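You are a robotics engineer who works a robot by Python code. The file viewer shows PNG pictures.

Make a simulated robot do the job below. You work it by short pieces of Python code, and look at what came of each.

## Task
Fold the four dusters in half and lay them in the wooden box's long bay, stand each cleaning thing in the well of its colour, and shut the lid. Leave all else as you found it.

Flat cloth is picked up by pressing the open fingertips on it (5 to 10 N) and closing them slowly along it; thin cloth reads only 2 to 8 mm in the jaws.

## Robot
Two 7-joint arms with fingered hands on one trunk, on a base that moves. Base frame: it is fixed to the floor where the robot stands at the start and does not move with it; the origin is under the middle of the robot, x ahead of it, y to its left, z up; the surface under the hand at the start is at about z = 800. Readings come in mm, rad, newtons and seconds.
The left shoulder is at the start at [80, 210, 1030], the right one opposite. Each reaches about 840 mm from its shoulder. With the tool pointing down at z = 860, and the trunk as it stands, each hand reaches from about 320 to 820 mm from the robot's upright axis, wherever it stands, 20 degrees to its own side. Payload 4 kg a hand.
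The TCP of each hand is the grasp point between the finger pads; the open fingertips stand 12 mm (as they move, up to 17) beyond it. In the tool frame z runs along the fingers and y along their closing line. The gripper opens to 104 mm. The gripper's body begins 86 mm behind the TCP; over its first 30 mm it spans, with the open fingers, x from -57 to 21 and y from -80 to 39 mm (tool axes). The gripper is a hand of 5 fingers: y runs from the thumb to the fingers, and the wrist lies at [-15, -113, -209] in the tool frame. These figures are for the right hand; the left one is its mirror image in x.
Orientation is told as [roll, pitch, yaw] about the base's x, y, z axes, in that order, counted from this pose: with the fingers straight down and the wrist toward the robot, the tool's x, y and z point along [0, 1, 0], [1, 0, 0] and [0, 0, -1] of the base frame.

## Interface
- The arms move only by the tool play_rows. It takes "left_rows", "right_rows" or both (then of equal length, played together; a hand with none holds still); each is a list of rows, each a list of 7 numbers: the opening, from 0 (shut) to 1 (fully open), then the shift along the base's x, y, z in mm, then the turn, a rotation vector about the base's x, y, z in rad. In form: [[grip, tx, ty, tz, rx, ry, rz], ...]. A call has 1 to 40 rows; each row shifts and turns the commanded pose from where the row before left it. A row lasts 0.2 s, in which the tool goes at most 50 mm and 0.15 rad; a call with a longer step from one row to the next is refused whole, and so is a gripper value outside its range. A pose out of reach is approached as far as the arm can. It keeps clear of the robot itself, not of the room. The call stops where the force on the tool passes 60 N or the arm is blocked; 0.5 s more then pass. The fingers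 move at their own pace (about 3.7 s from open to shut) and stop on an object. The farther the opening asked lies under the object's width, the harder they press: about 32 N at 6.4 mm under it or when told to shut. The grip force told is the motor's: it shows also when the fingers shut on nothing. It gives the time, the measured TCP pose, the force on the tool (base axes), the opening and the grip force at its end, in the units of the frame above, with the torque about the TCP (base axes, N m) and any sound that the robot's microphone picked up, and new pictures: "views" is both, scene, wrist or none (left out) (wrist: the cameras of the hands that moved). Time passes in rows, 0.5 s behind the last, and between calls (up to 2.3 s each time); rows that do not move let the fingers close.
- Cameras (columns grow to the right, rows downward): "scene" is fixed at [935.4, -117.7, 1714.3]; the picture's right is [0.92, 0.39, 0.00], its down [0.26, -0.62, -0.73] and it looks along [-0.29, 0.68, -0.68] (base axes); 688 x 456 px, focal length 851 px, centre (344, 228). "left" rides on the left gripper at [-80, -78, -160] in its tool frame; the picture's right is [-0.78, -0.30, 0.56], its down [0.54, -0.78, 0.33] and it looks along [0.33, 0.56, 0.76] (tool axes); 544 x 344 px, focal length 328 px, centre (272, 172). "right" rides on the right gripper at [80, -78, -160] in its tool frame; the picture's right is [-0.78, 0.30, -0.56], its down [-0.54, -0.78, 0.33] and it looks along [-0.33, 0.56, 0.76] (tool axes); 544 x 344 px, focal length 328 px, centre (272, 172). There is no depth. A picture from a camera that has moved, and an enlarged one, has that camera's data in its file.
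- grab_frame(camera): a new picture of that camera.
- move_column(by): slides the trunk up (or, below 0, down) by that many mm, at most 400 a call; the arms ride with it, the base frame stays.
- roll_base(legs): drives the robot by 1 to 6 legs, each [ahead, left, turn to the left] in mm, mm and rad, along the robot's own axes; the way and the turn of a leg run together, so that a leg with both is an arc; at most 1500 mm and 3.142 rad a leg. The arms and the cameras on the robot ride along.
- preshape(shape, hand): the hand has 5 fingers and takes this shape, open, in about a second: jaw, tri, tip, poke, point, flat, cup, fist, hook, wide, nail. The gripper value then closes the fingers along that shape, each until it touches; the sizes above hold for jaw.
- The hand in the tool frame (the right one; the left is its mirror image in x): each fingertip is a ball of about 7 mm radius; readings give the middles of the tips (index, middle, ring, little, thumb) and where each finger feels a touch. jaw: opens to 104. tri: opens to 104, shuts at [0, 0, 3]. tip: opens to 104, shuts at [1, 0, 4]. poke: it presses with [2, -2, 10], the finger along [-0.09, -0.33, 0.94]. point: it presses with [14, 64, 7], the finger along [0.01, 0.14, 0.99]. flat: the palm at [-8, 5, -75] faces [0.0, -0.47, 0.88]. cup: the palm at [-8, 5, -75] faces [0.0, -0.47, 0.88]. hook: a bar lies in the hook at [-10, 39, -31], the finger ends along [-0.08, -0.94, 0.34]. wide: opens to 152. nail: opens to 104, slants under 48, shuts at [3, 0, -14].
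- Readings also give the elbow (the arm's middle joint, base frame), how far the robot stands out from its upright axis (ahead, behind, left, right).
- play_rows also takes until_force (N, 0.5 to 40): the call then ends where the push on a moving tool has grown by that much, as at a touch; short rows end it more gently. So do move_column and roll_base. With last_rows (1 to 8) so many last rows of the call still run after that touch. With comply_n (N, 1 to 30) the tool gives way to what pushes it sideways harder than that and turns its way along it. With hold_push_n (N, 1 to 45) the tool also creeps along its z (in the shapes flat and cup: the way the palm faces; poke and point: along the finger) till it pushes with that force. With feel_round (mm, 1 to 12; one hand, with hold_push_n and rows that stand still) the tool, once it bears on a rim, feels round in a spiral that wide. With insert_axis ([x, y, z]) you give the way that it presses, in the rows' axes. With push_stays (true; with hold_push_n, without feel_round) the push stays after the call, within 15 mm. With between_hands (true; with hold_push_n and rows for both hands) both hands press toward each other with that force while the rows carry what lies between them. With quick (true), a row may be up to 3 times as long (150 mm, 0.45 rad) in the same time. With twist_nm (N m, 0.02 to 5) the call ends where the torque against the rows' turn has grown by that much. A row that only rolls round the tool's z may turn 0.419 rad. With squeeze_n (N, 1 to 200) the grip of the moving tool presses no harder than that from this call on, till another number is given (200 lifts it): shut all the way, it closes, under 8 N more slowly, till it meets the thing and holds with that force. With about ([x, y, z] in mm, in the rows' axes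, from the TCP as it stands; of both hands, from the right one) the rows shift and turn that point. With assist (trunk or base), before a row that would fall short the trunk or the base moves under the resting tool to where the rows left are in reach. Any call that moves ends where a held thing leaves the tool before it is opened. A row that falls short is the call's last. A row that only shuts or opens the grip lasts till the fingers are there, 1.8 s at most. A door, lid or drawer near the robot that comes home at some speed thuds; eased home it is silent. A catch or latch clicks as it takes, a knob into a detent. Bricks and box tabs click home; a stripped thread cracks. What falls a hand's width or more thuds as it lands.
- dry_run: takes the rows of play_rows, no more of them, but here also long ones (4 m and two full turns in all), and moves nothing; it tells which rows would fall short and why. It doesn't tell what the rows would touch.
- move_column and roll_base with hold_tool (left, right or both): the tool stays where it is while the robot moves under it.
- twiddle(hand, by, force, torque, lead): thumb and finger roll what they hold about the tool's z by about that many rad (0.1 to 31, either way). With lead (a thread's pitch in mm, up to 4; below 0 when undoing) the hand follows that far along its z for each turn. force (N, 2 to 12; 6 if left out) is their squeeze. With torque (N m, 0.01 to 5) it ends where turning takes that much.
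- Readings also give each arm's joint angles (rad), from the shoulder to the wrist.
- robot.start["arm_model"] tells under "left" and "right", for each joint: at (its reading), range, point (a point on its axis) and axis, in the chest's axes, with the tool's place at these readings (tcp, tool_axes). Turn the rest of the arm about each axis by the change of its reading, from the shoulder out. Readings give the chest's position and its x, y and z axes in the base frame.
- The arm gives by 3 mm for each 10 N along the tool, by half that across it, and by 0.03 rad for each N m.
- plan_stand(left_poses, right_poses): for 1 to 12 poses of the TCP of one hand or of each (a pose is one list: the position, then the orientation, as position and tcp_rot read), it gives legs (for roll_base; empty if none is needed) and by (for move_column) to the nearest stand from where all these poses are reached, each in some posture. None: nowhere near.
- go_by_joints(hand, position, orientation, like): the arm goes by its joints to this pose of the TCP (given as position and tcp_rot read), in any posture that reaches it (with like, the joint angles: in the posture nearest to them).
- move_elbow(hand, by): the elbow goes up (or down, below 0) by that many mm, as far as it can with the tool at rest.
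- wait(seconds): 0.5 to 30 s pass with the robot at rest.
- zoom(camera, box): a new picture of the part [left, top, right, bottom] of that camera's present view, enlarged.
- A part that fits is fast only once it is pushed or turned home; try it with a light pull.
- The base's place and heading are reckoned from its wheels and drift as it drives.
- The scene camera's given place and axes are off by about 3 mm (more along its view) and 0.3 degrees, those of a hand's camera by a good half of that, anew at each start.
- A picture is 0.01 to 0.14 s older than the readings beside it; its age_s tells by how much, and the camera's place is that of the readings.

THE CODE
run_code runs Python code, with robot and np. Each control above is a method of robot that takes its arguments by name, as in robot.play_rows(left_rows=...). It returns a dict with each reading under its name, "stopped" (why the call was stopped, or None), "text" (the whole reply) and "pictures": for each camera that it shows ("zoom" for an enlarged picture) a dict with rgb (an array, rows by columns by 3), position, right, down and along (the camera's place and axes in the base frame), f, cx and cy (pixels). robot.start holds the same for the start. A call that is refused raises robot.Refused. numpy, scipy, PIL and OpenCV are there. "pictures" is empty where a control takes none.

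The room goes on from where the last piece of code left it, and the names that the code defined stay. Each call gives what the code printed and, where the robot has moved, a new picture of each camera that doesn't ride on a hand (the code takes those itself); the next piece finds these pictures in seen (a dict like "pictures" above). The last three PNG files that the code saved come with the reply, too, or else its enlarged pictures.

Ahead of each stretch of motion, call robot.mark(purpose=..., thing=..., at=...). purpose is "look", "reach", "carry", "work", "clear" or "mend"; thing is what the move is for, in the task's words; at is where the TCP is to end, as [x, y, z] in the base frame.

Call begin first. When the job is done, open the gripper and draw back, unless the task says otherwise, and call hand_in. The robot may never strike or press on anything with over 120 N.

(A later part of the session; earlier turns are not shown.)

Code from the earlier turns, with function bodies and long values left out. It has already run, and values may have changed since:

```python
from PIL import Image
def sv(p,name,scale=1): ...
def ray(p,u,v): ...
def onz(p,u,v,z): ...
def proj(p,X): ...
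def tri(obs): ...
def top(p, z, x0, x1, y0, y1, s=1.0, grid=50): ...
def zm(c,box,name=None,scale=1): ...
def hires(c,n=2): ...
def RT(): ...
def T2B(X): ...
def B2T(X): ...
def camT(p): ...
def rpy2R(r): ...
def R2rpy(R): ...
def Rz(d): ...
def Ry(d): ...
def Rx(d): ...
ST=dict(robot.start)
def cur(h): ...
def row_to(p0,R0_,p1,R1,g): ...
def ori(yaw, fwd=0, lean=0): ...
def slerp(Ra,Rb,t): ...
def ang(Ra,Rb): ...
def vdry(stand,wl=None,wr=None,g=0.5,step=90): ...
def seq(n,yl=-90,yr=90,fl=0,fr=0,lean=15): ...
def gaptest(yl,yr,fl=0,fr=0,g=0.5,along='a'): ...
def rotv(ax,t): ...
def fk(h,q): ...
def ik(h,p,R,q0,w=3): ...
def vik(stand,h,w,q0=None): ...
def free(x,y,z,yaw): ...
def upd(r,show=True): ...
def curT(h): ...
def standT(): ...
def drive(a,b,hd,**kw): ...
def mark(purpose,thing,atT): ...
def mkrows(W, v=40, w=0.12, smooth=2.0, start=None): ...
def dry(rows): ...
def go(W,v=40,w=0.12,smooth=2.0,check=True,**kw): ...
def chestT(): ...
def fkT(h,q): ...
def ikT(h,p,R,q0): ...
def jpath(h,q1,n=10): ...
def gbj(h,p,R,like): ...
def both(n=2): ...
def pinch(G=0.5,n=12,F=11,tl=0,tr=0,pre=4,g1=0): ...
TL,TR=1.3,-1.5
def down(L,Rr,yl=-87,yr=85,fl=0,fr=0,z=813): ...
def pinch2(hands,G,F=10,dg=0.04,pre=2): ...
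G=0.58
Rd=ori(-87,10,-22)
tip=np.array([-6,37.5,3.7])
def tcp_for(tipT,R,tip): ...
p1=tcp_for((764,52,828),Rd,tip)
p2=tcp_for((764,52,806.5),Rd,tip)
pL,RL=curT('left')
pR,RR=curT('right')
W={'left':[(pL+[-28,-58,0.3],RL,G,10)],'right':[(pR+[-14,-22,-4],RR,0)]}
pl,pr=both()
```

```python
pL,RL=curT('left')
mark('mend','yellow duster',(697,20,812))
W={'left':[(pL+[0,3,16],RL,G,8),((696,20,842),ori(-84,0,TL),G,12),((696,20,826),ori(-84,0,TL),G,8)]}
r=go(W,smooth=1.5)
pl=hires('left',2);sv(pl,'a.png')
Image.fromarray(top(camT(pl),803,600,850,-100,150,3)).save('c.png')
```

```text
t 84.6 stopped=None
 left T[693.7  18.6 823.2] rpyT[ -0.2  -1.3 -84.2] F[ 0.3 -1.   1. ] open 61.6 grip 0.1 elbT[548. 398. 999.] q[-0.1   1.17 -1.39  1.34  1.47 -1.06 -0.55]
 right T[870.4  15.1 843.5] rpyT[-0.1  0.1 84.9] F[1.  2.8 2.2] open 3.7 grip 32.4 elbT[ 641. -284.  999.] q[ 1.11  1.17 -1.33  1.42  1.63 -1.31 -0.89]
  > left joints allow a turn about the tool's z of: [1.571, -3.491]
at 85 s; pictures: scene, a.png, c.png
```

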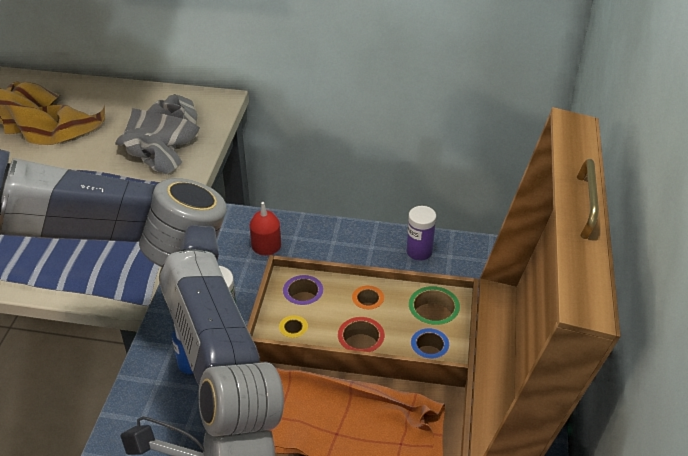

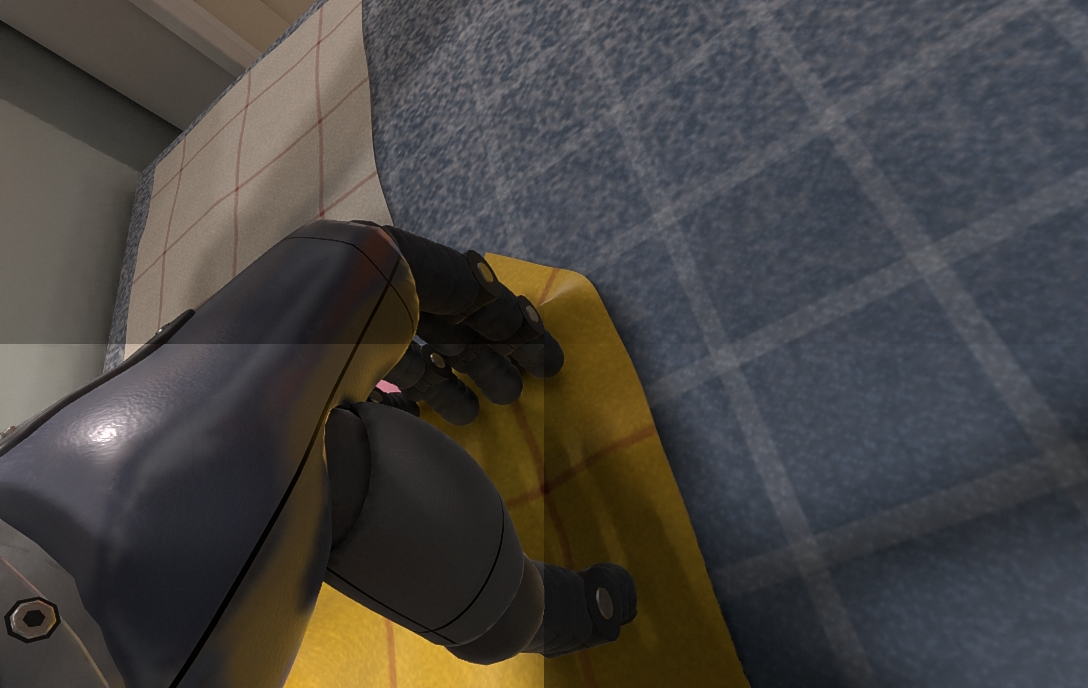

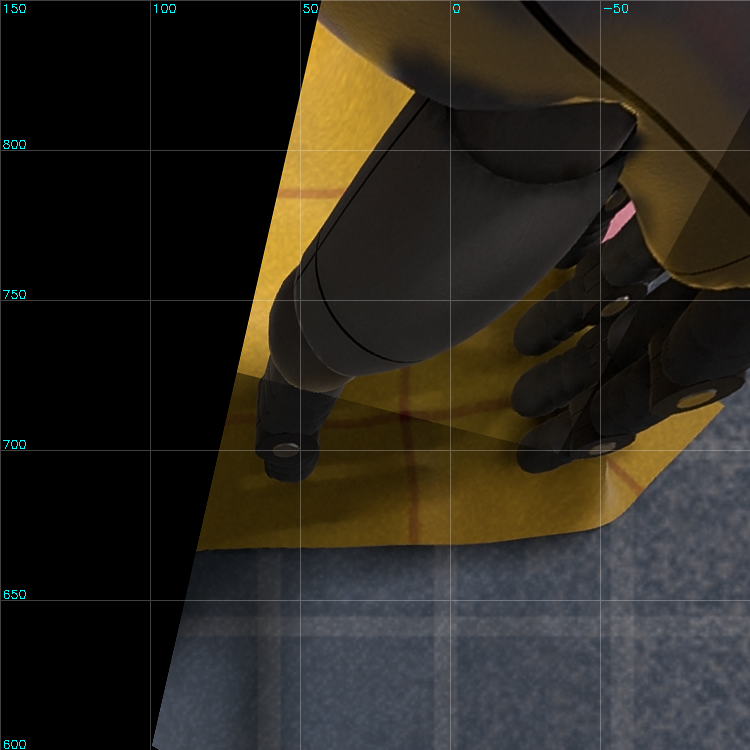

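```python
r=go({'left':[((701,16,819),ori(-84,0,TL),G,5),((701,16,813),ori(-84,0,TL),G,4)]},smooth=1)
mark('work','yellow duster',(701,16,811))
r=pinch2(['left'],G,pre=3)
pl,pr=both()
Image.fromarray(np.hstack([top(camT(p),803,600,950,-100,220,2.2) for p in(pl,pr)])).save('c.png')
```

```text
t 85.9 stopped=None
 left T[701.3  16.  813.5] rpyT[ -0.2  -1.3 -84.2] F[-1.4 -0.3  1.5] open 61.8 grip 0.0 elbT[548. 392. 996.] q[-0.12  1.16 -1.38  1.29  1.47 -1.05 -0.58]
 right T[870.3  15.  843.6] rpyT[-0.1  0.1 84.9] F[0.9 2.9 2.2] open 3.7 grip 32.3 elbT[ 641. -284.  999.] q[ 1.11  1.17 -1.33  1.42  1.63 -1.31 -0.89]
  > left joints allow a turn about the tool's z of: [1.396, -3.491]
t 87.7 stopped=stopped in row 5 (left hand): the held thing left the tool; the commanded pose is now the measured one
 left T[701.4  11.7 812.6] rpyT[ -0.1  -1.3 -84.3] F[-0.7 -3.2  4.1] open 51.3 grip 0.1 elbT[549. 390. 995.] q[-0.13  1.16 -1.38  1.28  1.47 -1.04 -0.58]
 right T[870.4  14.5 843.5] rpyT[-0.1  0.1 84.9] F[-1.3  1.   0. ] open 3.7 grip 32.0 elbT[ 642. -284.  999.] q[ 1.11  1.17 -1.33  1.42  1.63 -1.31 -0.89]
  > left_mean force: [-1.12, -0.49, 7.11]
  > right_mean force: [-0.04, 2.48, 1.33]
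  > left joints allow a turn about the tool's z of: [1.396, -3.491]
  > stopped in row 5 (left hand): the held thing left the tool; the commanded pose is now the measured one
[[[-5.4, 39.5, 4.2], [10.4, 35.3, 4.3], [27.8, 33.6, 0.5], [43.0, 34.9, -11.3], [0.6, -29.6, 3.3]]]
t 92.8 stopped=None
 left T[702.1  11.1 810.4] rpyT[ -0.2  -1.9 -84.1] F[-1.8 -4.6  8.4] open 7.5 grip 31.9 elbT[547. 390. 992.] q[-0.13  1.14 -1.37  1.28  1.46 -1.04 -0.59]
 right T[870.4  14.8 843.6] rpyT[-0.1  0.1 84.9] F[-0.8  1.   2.3] open 3.7 grip 32.0 elbT[ 642. -284.  999.] q[ 1.11  1.17 -1.33  1.42  1.63 -1.31 -0.89]
  > left_mean force: [-0.18, -2.89, 9.46]
  > right_mean force: [-0.53, 1.2, 0.63]
  > left joints allow a turn about the tool's z of: [1.396, -3.491]
[[[-7.7, 10.8, 2.1], [11.1, 6.4, 0.1], [28.4, 8.9, -0.3], [42.8, 10.2, -11.9], [0.3, 13.0, -6.8]]]
at 94 s; pictures: scene, a.png, b.png, c.png
```

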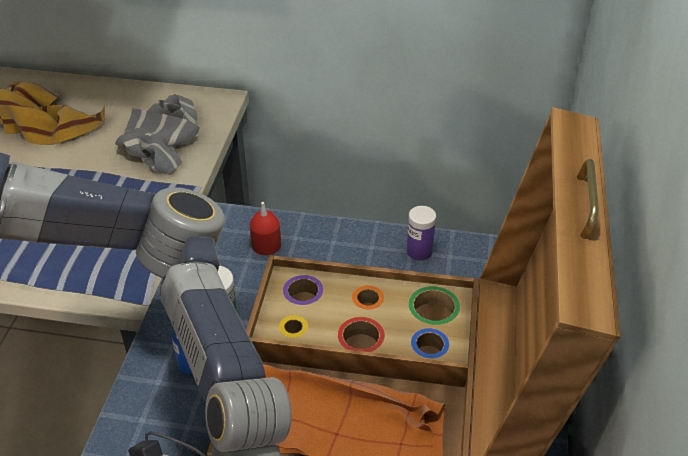

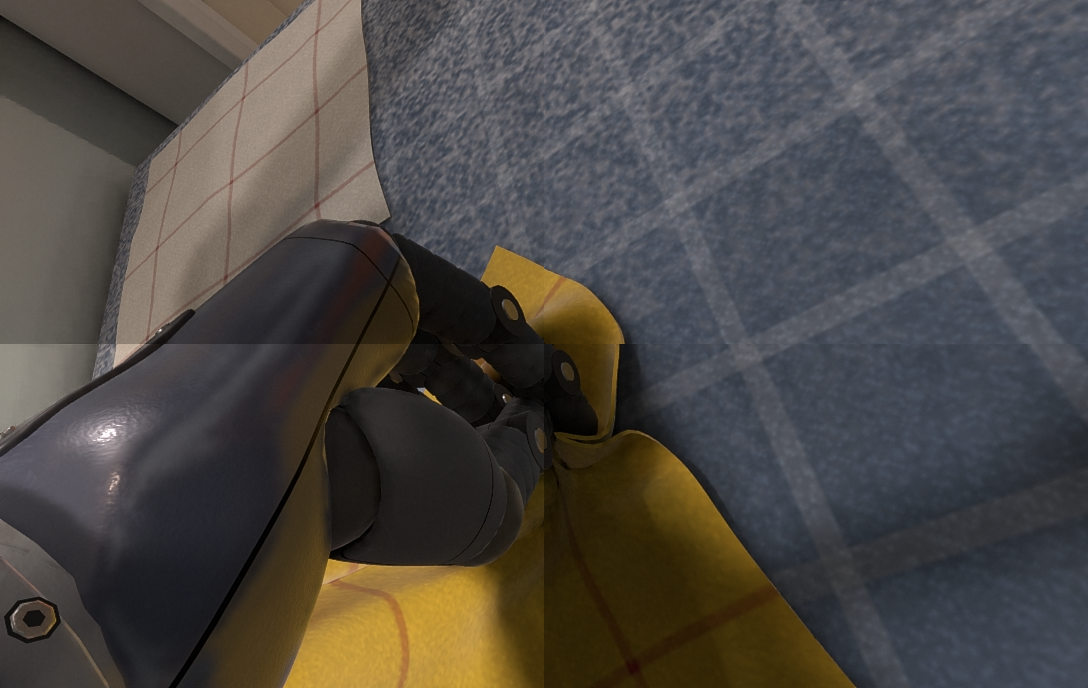

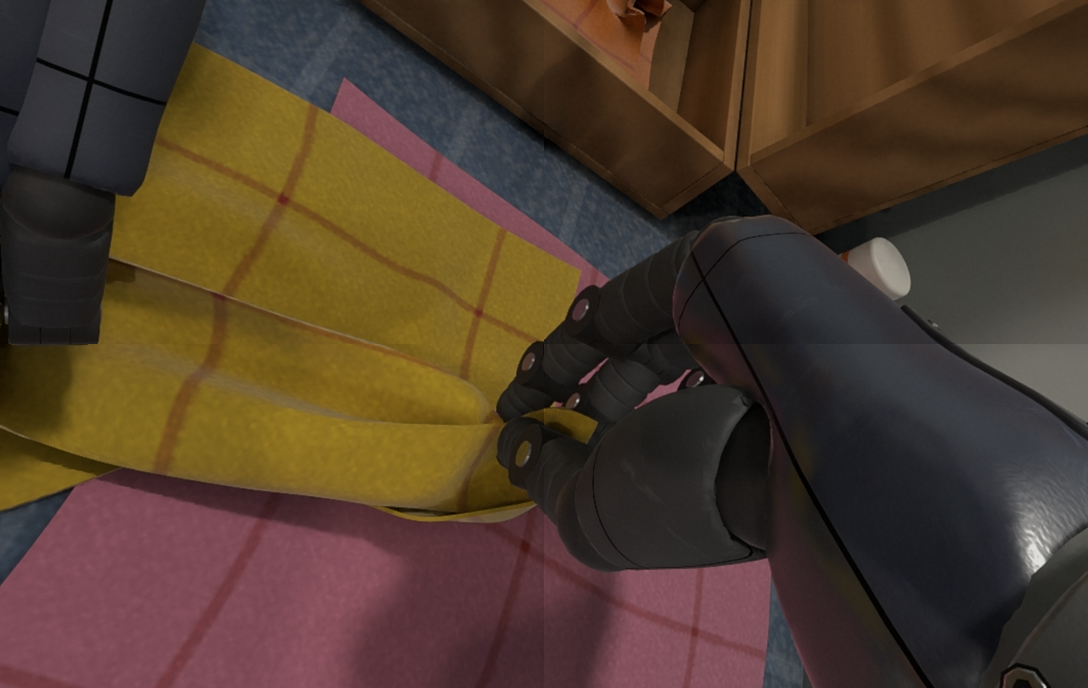

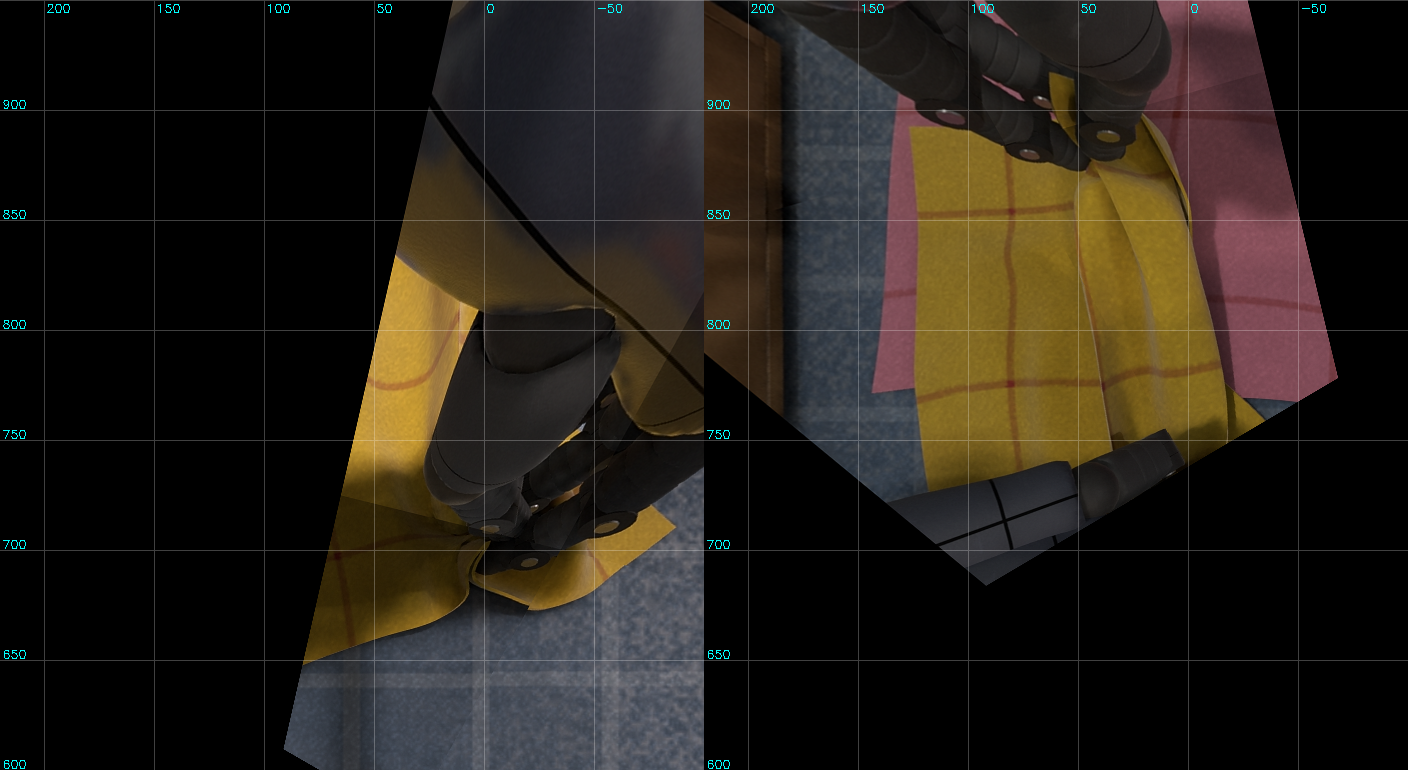

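```python
mark('work','yellow duster',(865,30,900))
W={'right':[((870,16,852),ori(85),0,8),((868,25,885),ori(85),0,14)],
   'left':[((700,12,845),ori(-86),0),((695,24,887),ori(-87),0)]}
r=go(W)
pl,pr=both()
```

```text
t 95.9 stopped=None
 left T[694.3  27.1 882.1] rpyT[ -0.1   0.5 -87.2] F[-0.4 -0.2 -0.6] open 1.1 grip 32.3 elbT[ 560.  398. 1030.] q[-0.11  1.29 -1.3   1.36  1.55 -1.21 -0.54]
 right T[867.7  25.  885.1] rpyT[-0.1  0.1 84.9] F[-2.4  2.1 -1.7] open 3.7 grip 31.6 elbT[ 654. -283. 1016.] q[ 1.08  1.24 -1.27  1.46  1.66 -1.36 -0.81]
  > left joints allow a turn about the tool's z of: [1.571, -3.491]
  > right joints allow a turn about the tool's z of: [3.665, -2.269]
at 96 s; pictures: scene, a.png, b.png
```

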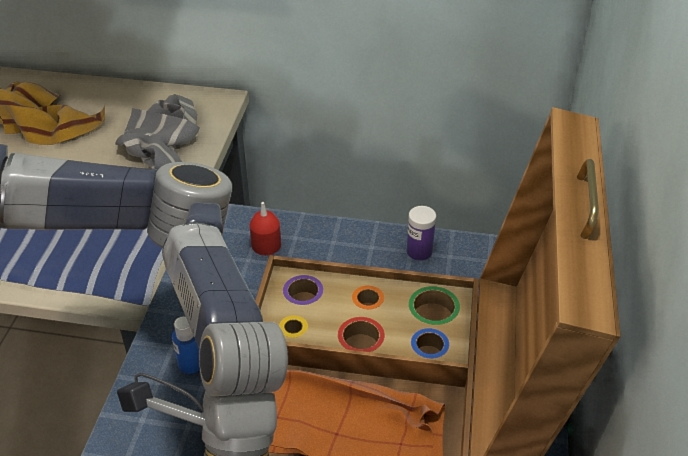

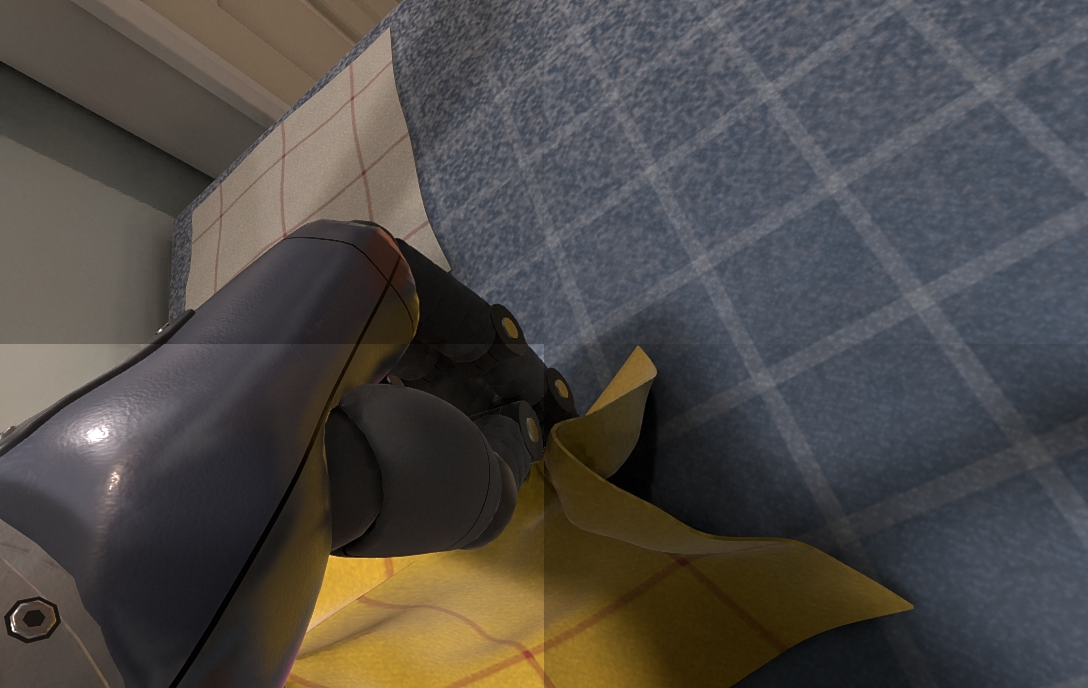

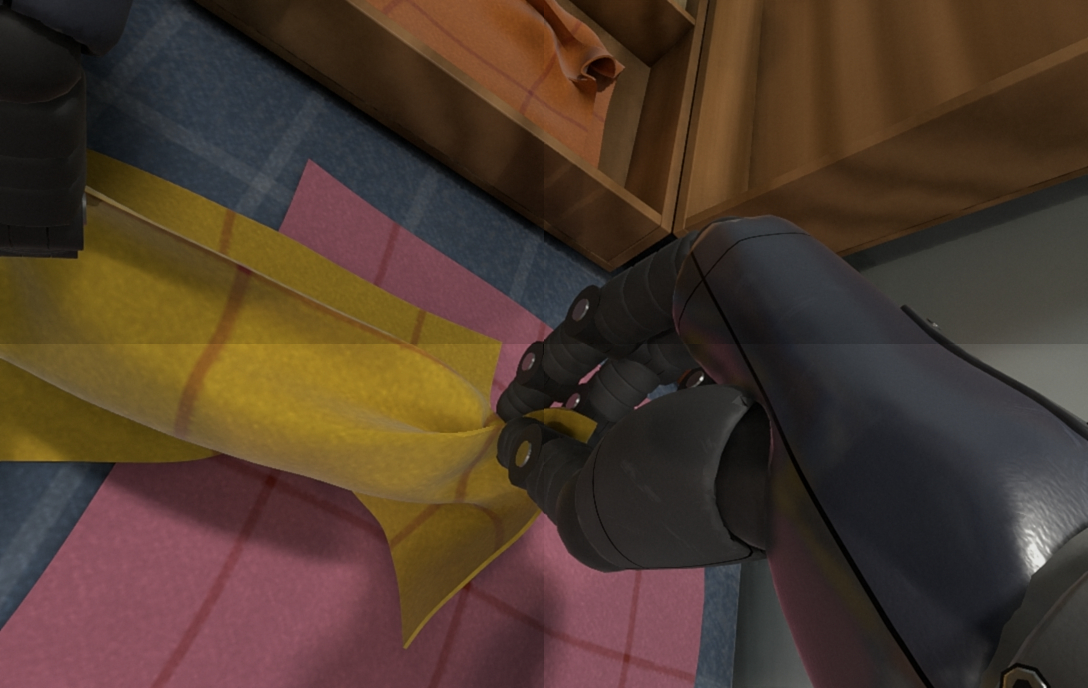

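```python
aL,aR=686,860
mark('carry','yellow duster',(aR,306,832))
W={'right':[((866,35,945),ori(85),0,22),((aR,135,950),ori(85),0,25),((aR,222,888),ori(85,0,-10),0,20)],
   'left':[((692,35,947),ori(-87),0),((aL,135,952),ori(-87),0),((aL,222,888),ori(-87,0,-10),0)]}
r=go(W)
pl,pr=both()
```

```text
t 99.7 stopped=None
 left T[685.8 222.6 887.9] rpyT[  0.4   9.8 -87. ] F[-0.7 -1.8 -0.6] open 1.3 grip 32.8 elbT[ 492.  508. 1035.] q[ 0.34  1.3  -1.3   1.54  1.61 -1.47 -0.76]
 right T[859.8 222.9 887.7] rpyT[ 0.9 -9.8 85.3] F[-0.4  2.   0. ] open 3.7 grip 31.6 elbT[ 713. -179. 1010.] q[ 0.65  1.22 -1.27  1.34  1.58 -1.06 -0.58]
  > left joints allow a turn about the tool's z of: [2.269, -3.491]
  > right joints allow a turn about the tool's z of: [3.491, -1.571]
at 100 s; pictures: scene, a.png, b.png
```

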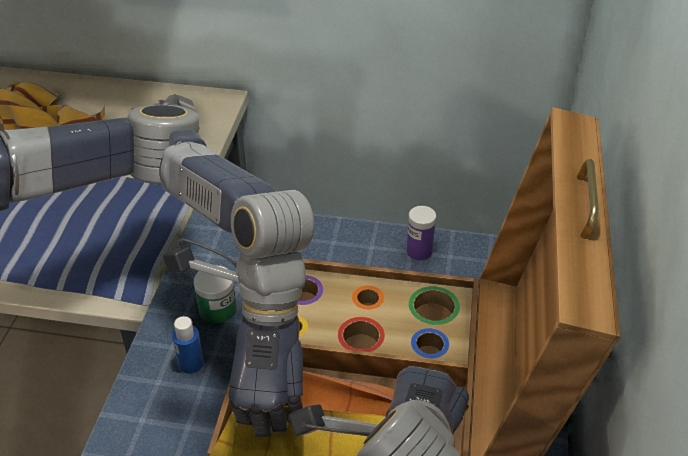

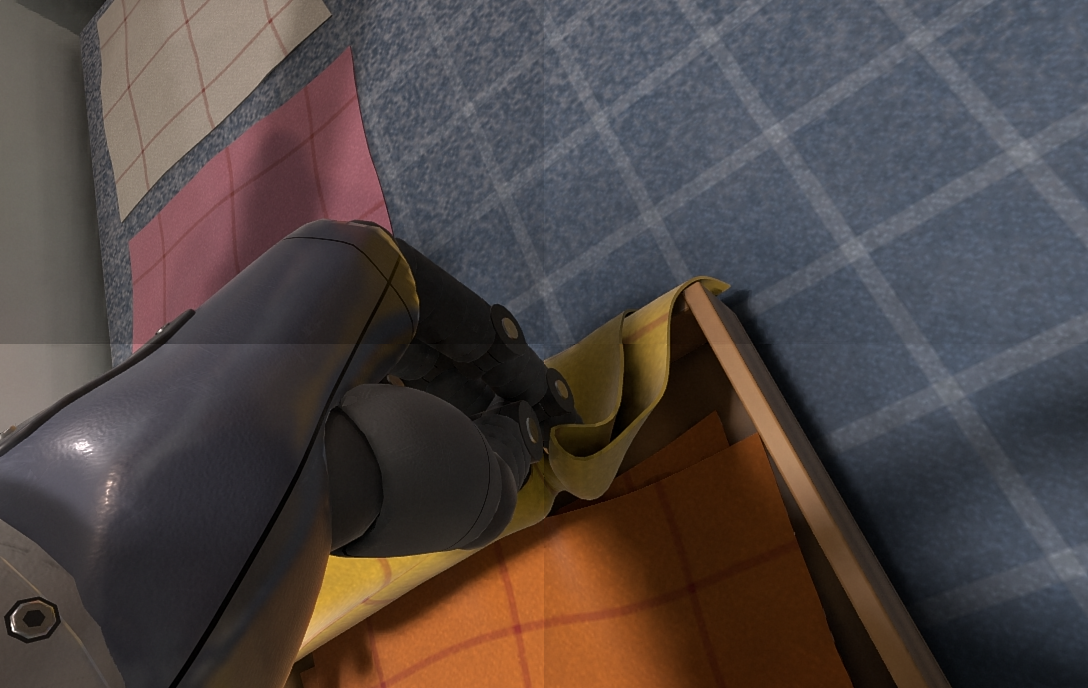

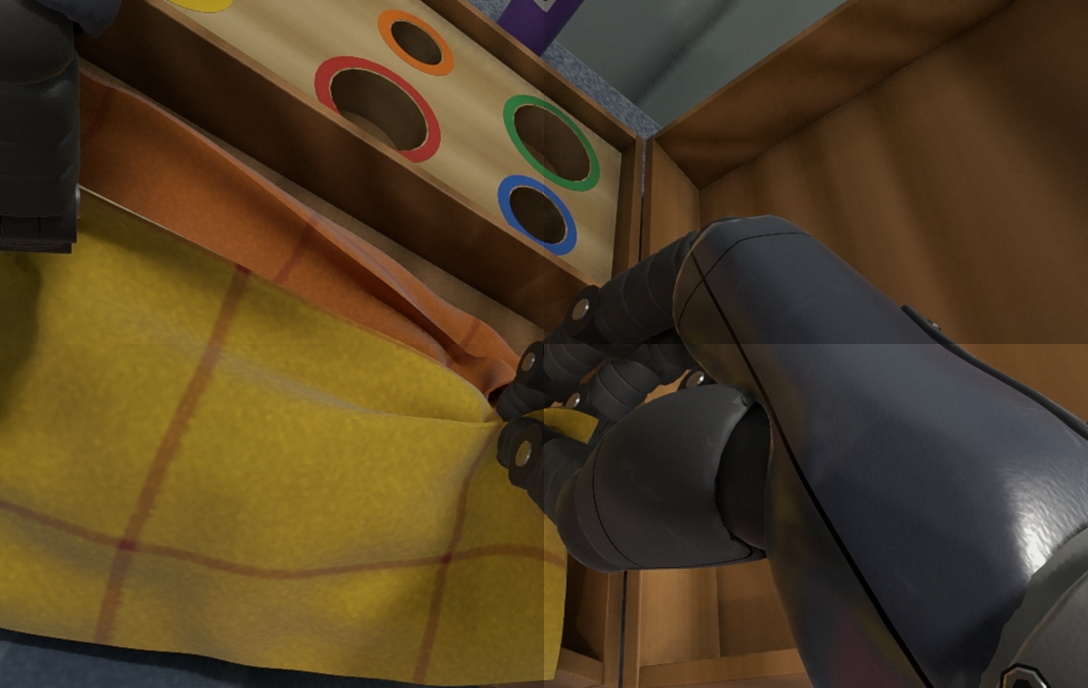

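```python
W={'right':[((aR+8,262,868),ori(85,0,-16),0,14),((aR+5,295,845),ori(85,0,-20),0,14),((aR+2,309,834),ori(85,0,-20),0,10)],
   'left':[((aL+16,262,868),ori(-87,0,-16),0),((aL+12,295,845),ori(-87,0,-20),0),((aL+3,311,832),ori(-87,0,-20),0)]}
r=go(W)
pl,pr=both()
```

```text
t 101.0 stopped=stopped in row 3 (left hand): the held thing left the tool; the commanded pose is now the measured one
 left T[694.3 242.9 878.7] rpyT[  0.8  13.1 -87. ] F[-0.6 -1.5  0.2] open 1.3 grip 32.0 elbT[ 491.  510. 1038.] q[ 0.35  1.31 -1.32  1.51  1.58 -1.49 -0.79]
 right T[864.  242.7 877.1] rpyT[  1.2 -13.2  84.9] F[0.5 1.2 1. ] open 3.7 grip 31.5 elbT[ 710. -168.  996.] q[ 0.61  1.17 -1.25  1.29  1.58 -1.   -0.63]
  > left joints allow a turn about the tool's z of: [2.269, -3.491]
  > right joints allow a turn about the tool's z of: [3.491, -1.396]
  > stopped in row 3 (left hand): the held thing left the tool; the commanded pose is now the measured one
at 102 s; pictures: scene, a.png, b.png
```

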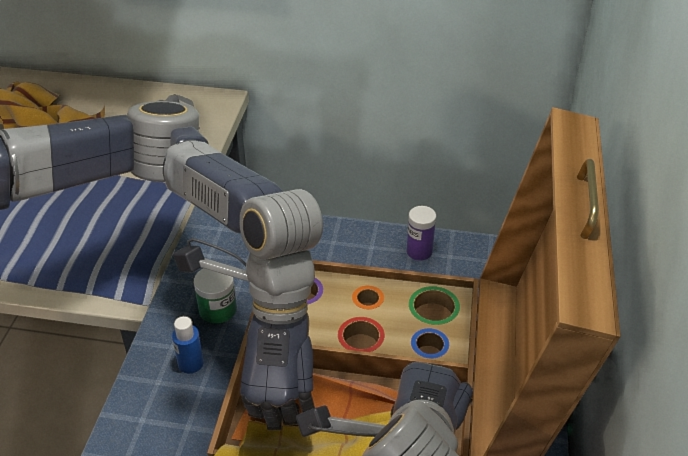

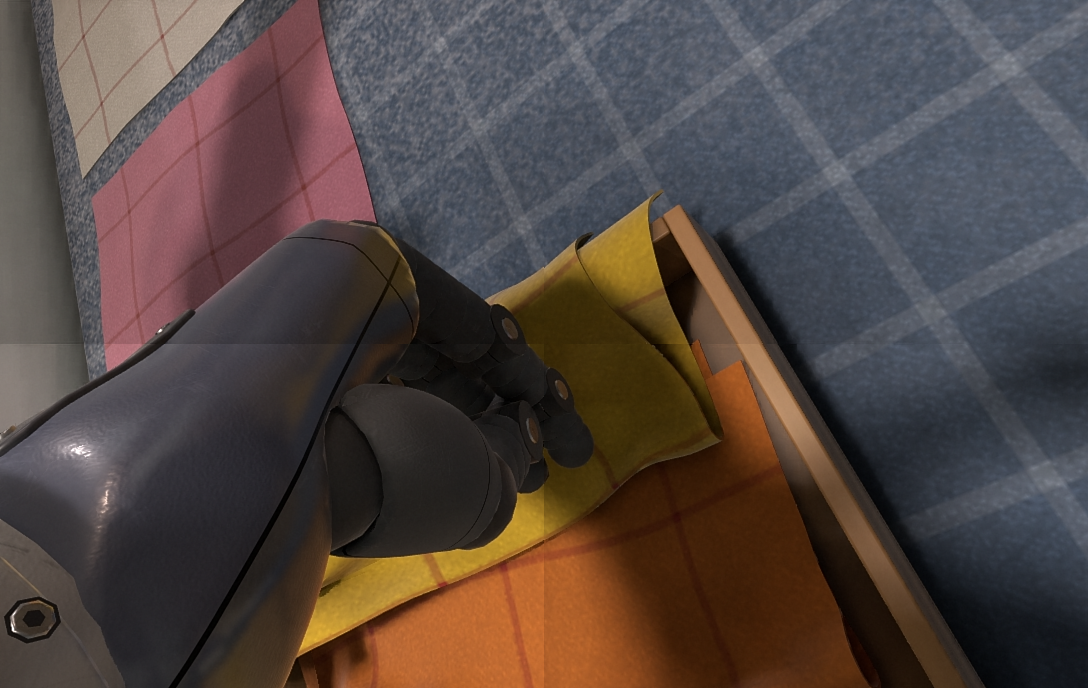

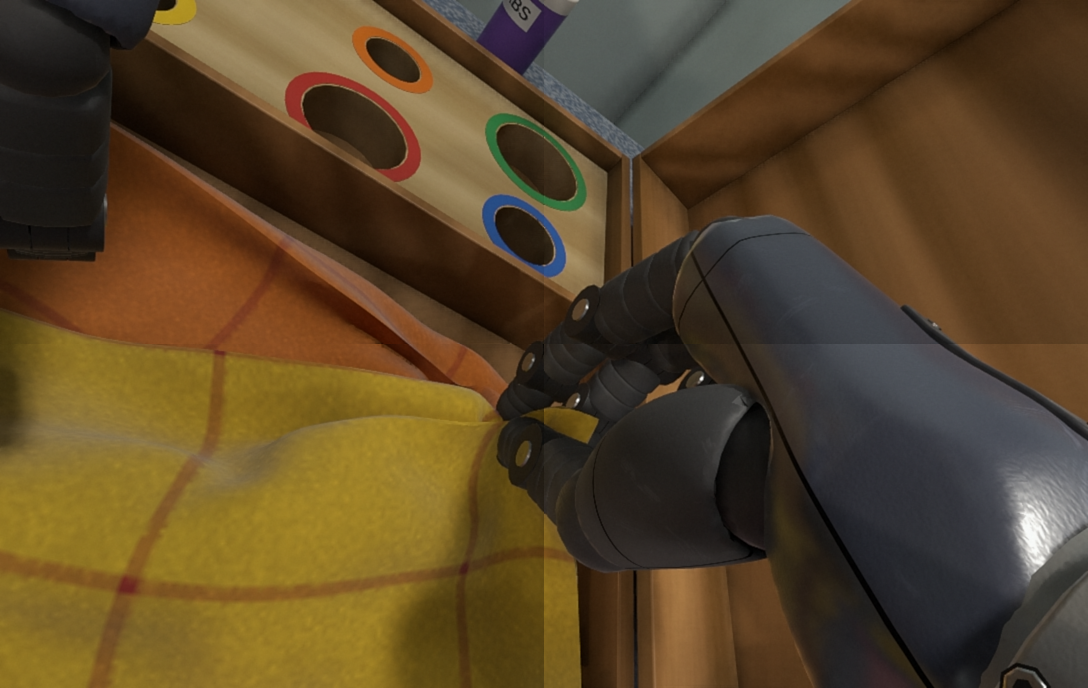

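```python
print(ST['left_fingertips'],ST['right_fingertips'])
zs=zm('scene',[190,350,350,456],'a.png',1.6);zl=zm('left',[220,80,400,280],'b.png',2)
print(zl['rgb'].shape,zs['rgb'].shape)
Image.fromarray(np.hstack([top(camT(p),820,600,950,130,380,2.2) for p in(pl,pr)])).save('c.png')
```

```text
[[-6.5, 3.0, 1.2], [10.5, 3.8, 0.8], [28.0, 5.0, -0.3], [43.2, 6.9, -11.9], [1.9, 18.1, -8.2]] [[8.7, 15.3, 5.4], [-9.7, 5.5, 2.1], [-27.2, 5.9, -0.3], [-43.2, 8.2, -12.8], [4.7, 4.3, -0.7]]
(344, 544, 3) (456, 688, 3)
at 102 s; pictures: a.png, b.png, c.png
```

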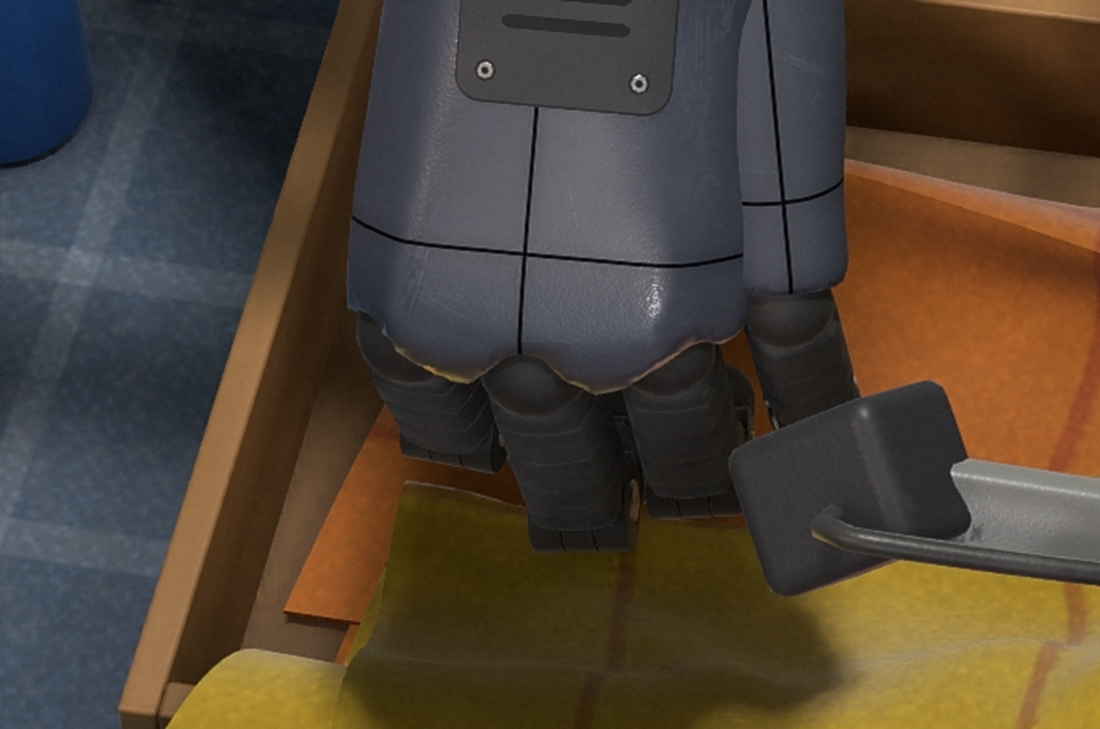

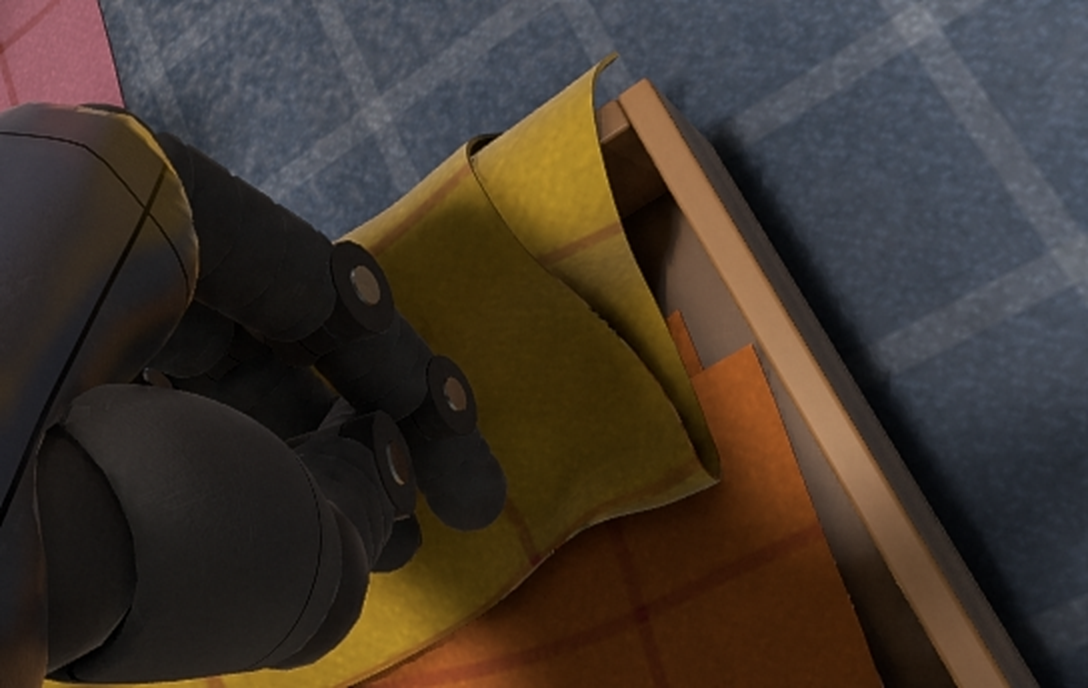

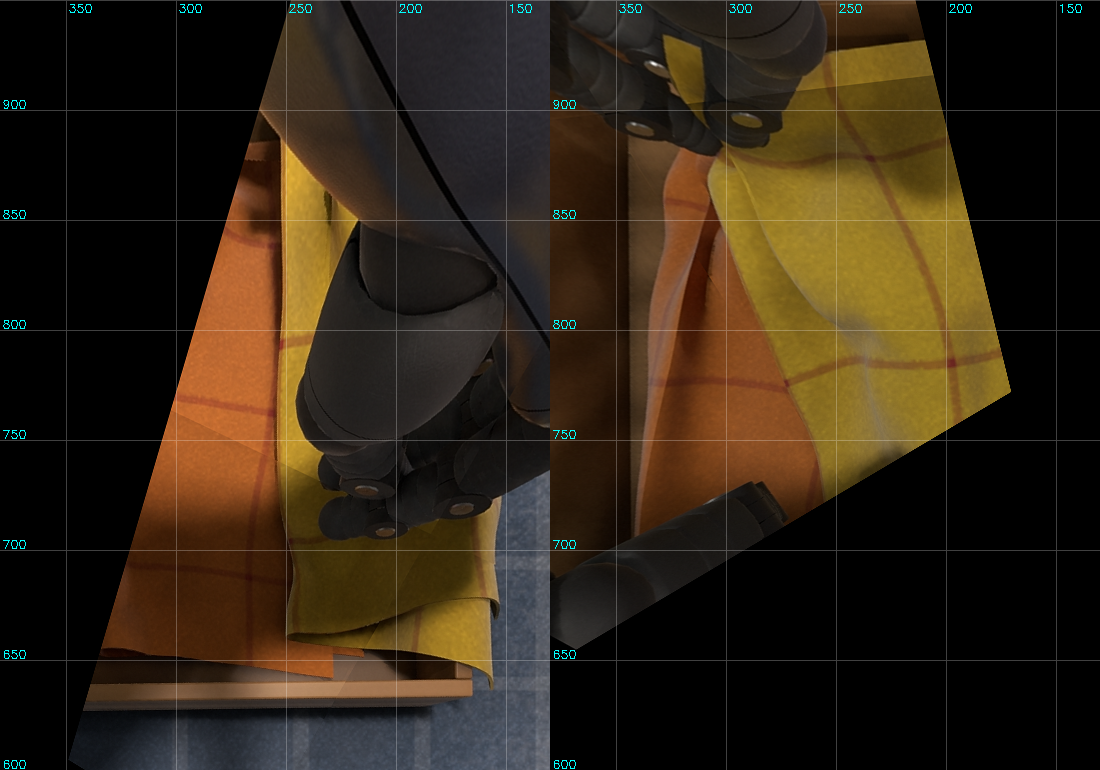

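```python
def triT(obs): 
    X,res=tri(obs);return B2T(X).round(1),res
def viaT(p,a,b,z):
    u,v=proj(camT(p),[a,b,z]);return (p,u,v)
print('near crest corner',triT([(zl,718/2,481/2),(zs,405/1.6,482/1.6)]))
print('orange corner',triT([(zl,754/2,345/2),(zs,284/1.6,612/1.6)]))
print('mid crest',triT([viaT(pl,793,253,820),viaT(pr,776,273,820)]))
print('orange mid cross',triT([viaT(pl,762,256,820),viaT(pr,773,272,820)]))
for z in(815,825,835): print(z,B2T(onz(zl,535/2,565/2,z)).round(),B2T(onz(zs,628/1.6,530/1.6,z)).round())
```

```text
near crest corner (array([660.8, 252.8, 833.7]), array([3.7, 3.7]))
orange corner (array([644. , 230.6, 822.7]), array([3.4, 3.4]))
mid crest (array([775.5, 256.1, 843.4]), array([1., 1.]))
orange mid cross (array([767.2, 261.3, 824.7]), array([8.6, 8.6]))
815 [706. 247. 815.] [701. 265. 815.]
825 [702. 249. 825.] [703. 258. 825.]
835 [698. 250. 835.] [706. 251. 835.]
at 102 s; pictures: none, as the robot has not moved
```

```python
mark('mend','yellow duster',(710,248,826))
W={'right':[((866,252,905),ori(85,0,-13),0,3)],
   'left':[((706,246,868),ori(-87,0,-4),0.36)]}
r=go(W,smooth=1)
pl,pr=both()
Image.fromarray(np.hstack([top(camT(p),830,600,950,130,380,2.2) for p in(pl,pr,hires('scene',2))])).save('c.png')
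```

```text
t 104.3 stopped=None
 left T[705.9 246.2 868.1] rpyT[  0.3   4.2 -87.1] F[-2.   0.5 -0.5] open 37.8 grip 0.1 elbT[ 474.  513. 1011.] q[ 0.4   1.22 -1.28  1.44  1.64 -1.46 -0.94]
 right T[865.8 252.4 904.9] rpyT[  1.1 -13.2  84.9] F[-0.8  1.1 -0.3] open 3.7 grip 32.2 elbT[ 720. -159. 1011.] q[ 0.58  1.23 -1.22  1.28  1.59 -1.03 -0.58]
  > left joints allow a turn about the tool's z of: [2.094, -3.665]
  > right joints allow a turn about the tool's z of: [3.316, -1.396]
at 104 s; pictures: scene, a.png, b.png, c.png
```

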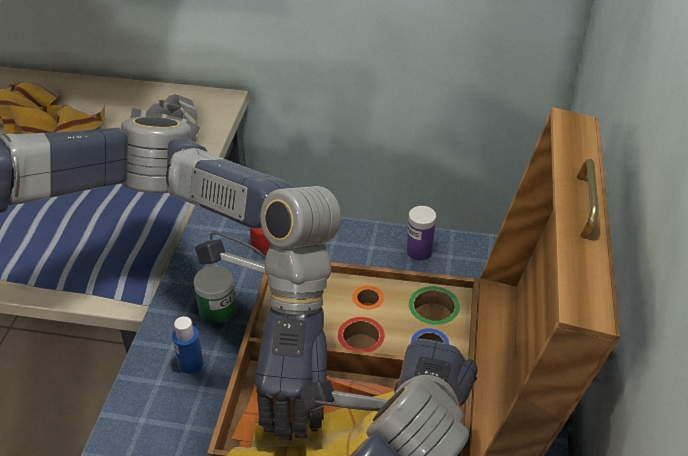

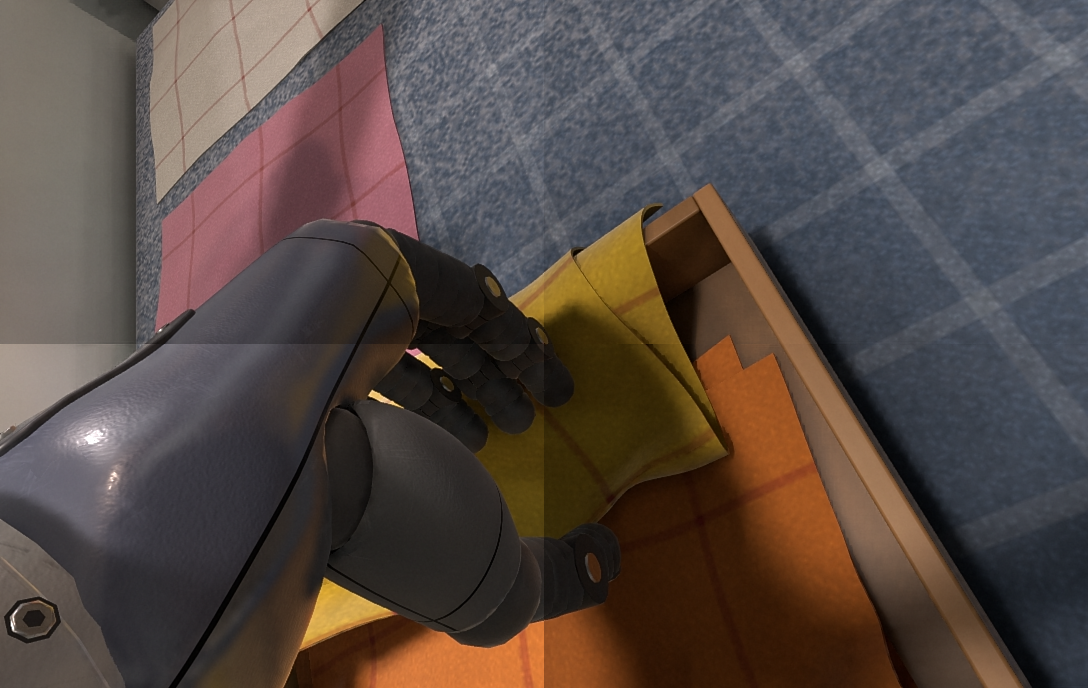

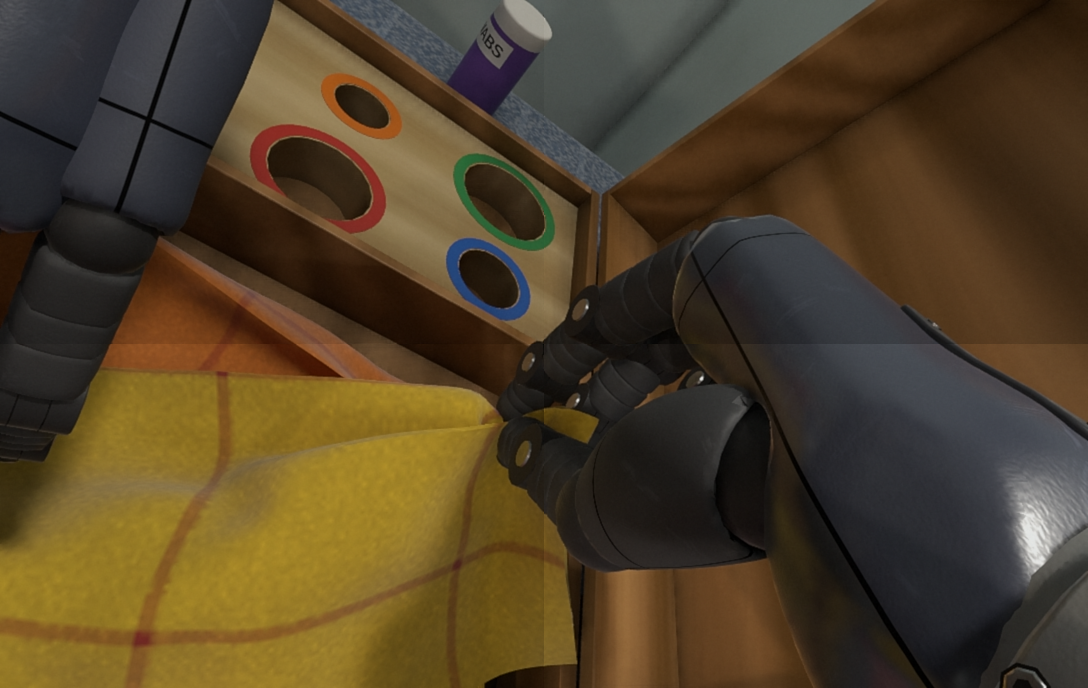

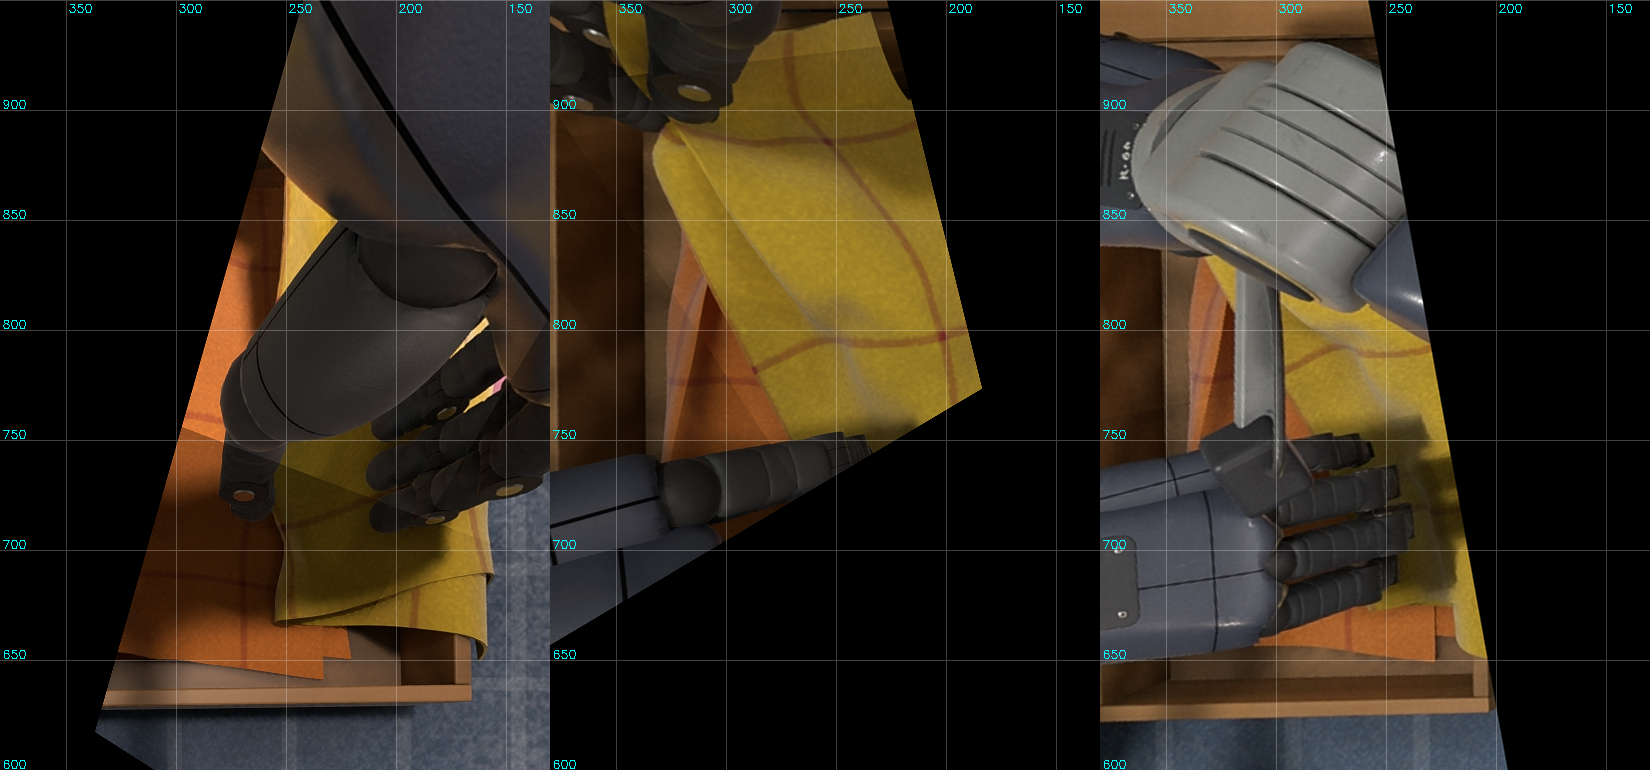

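```python
Rl=ori(-87,0,-4)
r=go({'left':[((710,254,845),Rl,.36,10),((710,254,826),Rl,.36,6)]},smooth=1)
pl=hires('left',2);sv(pl,'c.png')
d=T2B([0,-1,0])
rows=[[float(g),float(d[0]),float(d[1]),0,0,0,0] for g in np.linspace(.32,0,8)]+[[0,0,0,0,0,0,0]]*2
r=upd(robot.play_rows(left_rows=rows,squeeze_n=12))
print(ST['left_fingertips'])
pl,pr=both()
```

```text
t 106.0 stopped=None
 left T[710.5 254.1 825.9] rpyT[  0.1   3.8 -86.7] F[-2.  -1.7  1.2] open 37.8 grip 0.0 elbT[466. 510. 994.] q[ 0.42  1.15 -1.33  1.39  1.6  -1.4  -1.02]
 right T[866.  252.4 905.2] rpyT[  1.1 -13.2  84.9] F[-0.9  0.9 -0.4] open 3.7 grip 32.1 elbT[ 720. -159. 1011.] q[ 0.58  1.23 -1.22  1.28  1.59 -1.03 -0.58]
  > left joints allow a turn about the tool's z of: [1.396, -2.269]
t 108.7 stopped=None
 left T[710.  245.7 826. ] rpyT[  0.2   3.8 -86.8] F[-1.6 -0.7  1.4] open 0.0 grip 6.5 elbT[468. 508. 993.] q[ 0.4   1.15 -1.33  1.39  1.59 -1.39 -1.  ]
 right T[865.9 252.4 905.3] rpyT[  1.1 -13.2  84.9] F[-0.8  1.1 -0.1] open 3.7 grip 31.8 elbT[ 720. -159. 1011.] q[ 0.58  1.23 -1.22  1.28  1.59 -1.03 -0.58]
  > left_mean force: [-1.32, -0.62, 0.19]
  > right_mean force: [-1.03, 0.92, -0.24]
  > left joints allow a turn about the tool's z of: [1.396, -2.269]
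[[-7.7, 3.9, 3.9], [11.2, 2.1, 5.9], [28.3, -0.4, 0.5], [43.0, 2.0, -11.8], [0.4, -8.9, 3.3]]
at 109 s; pictures: scene, c.png, a.png, b.png
```

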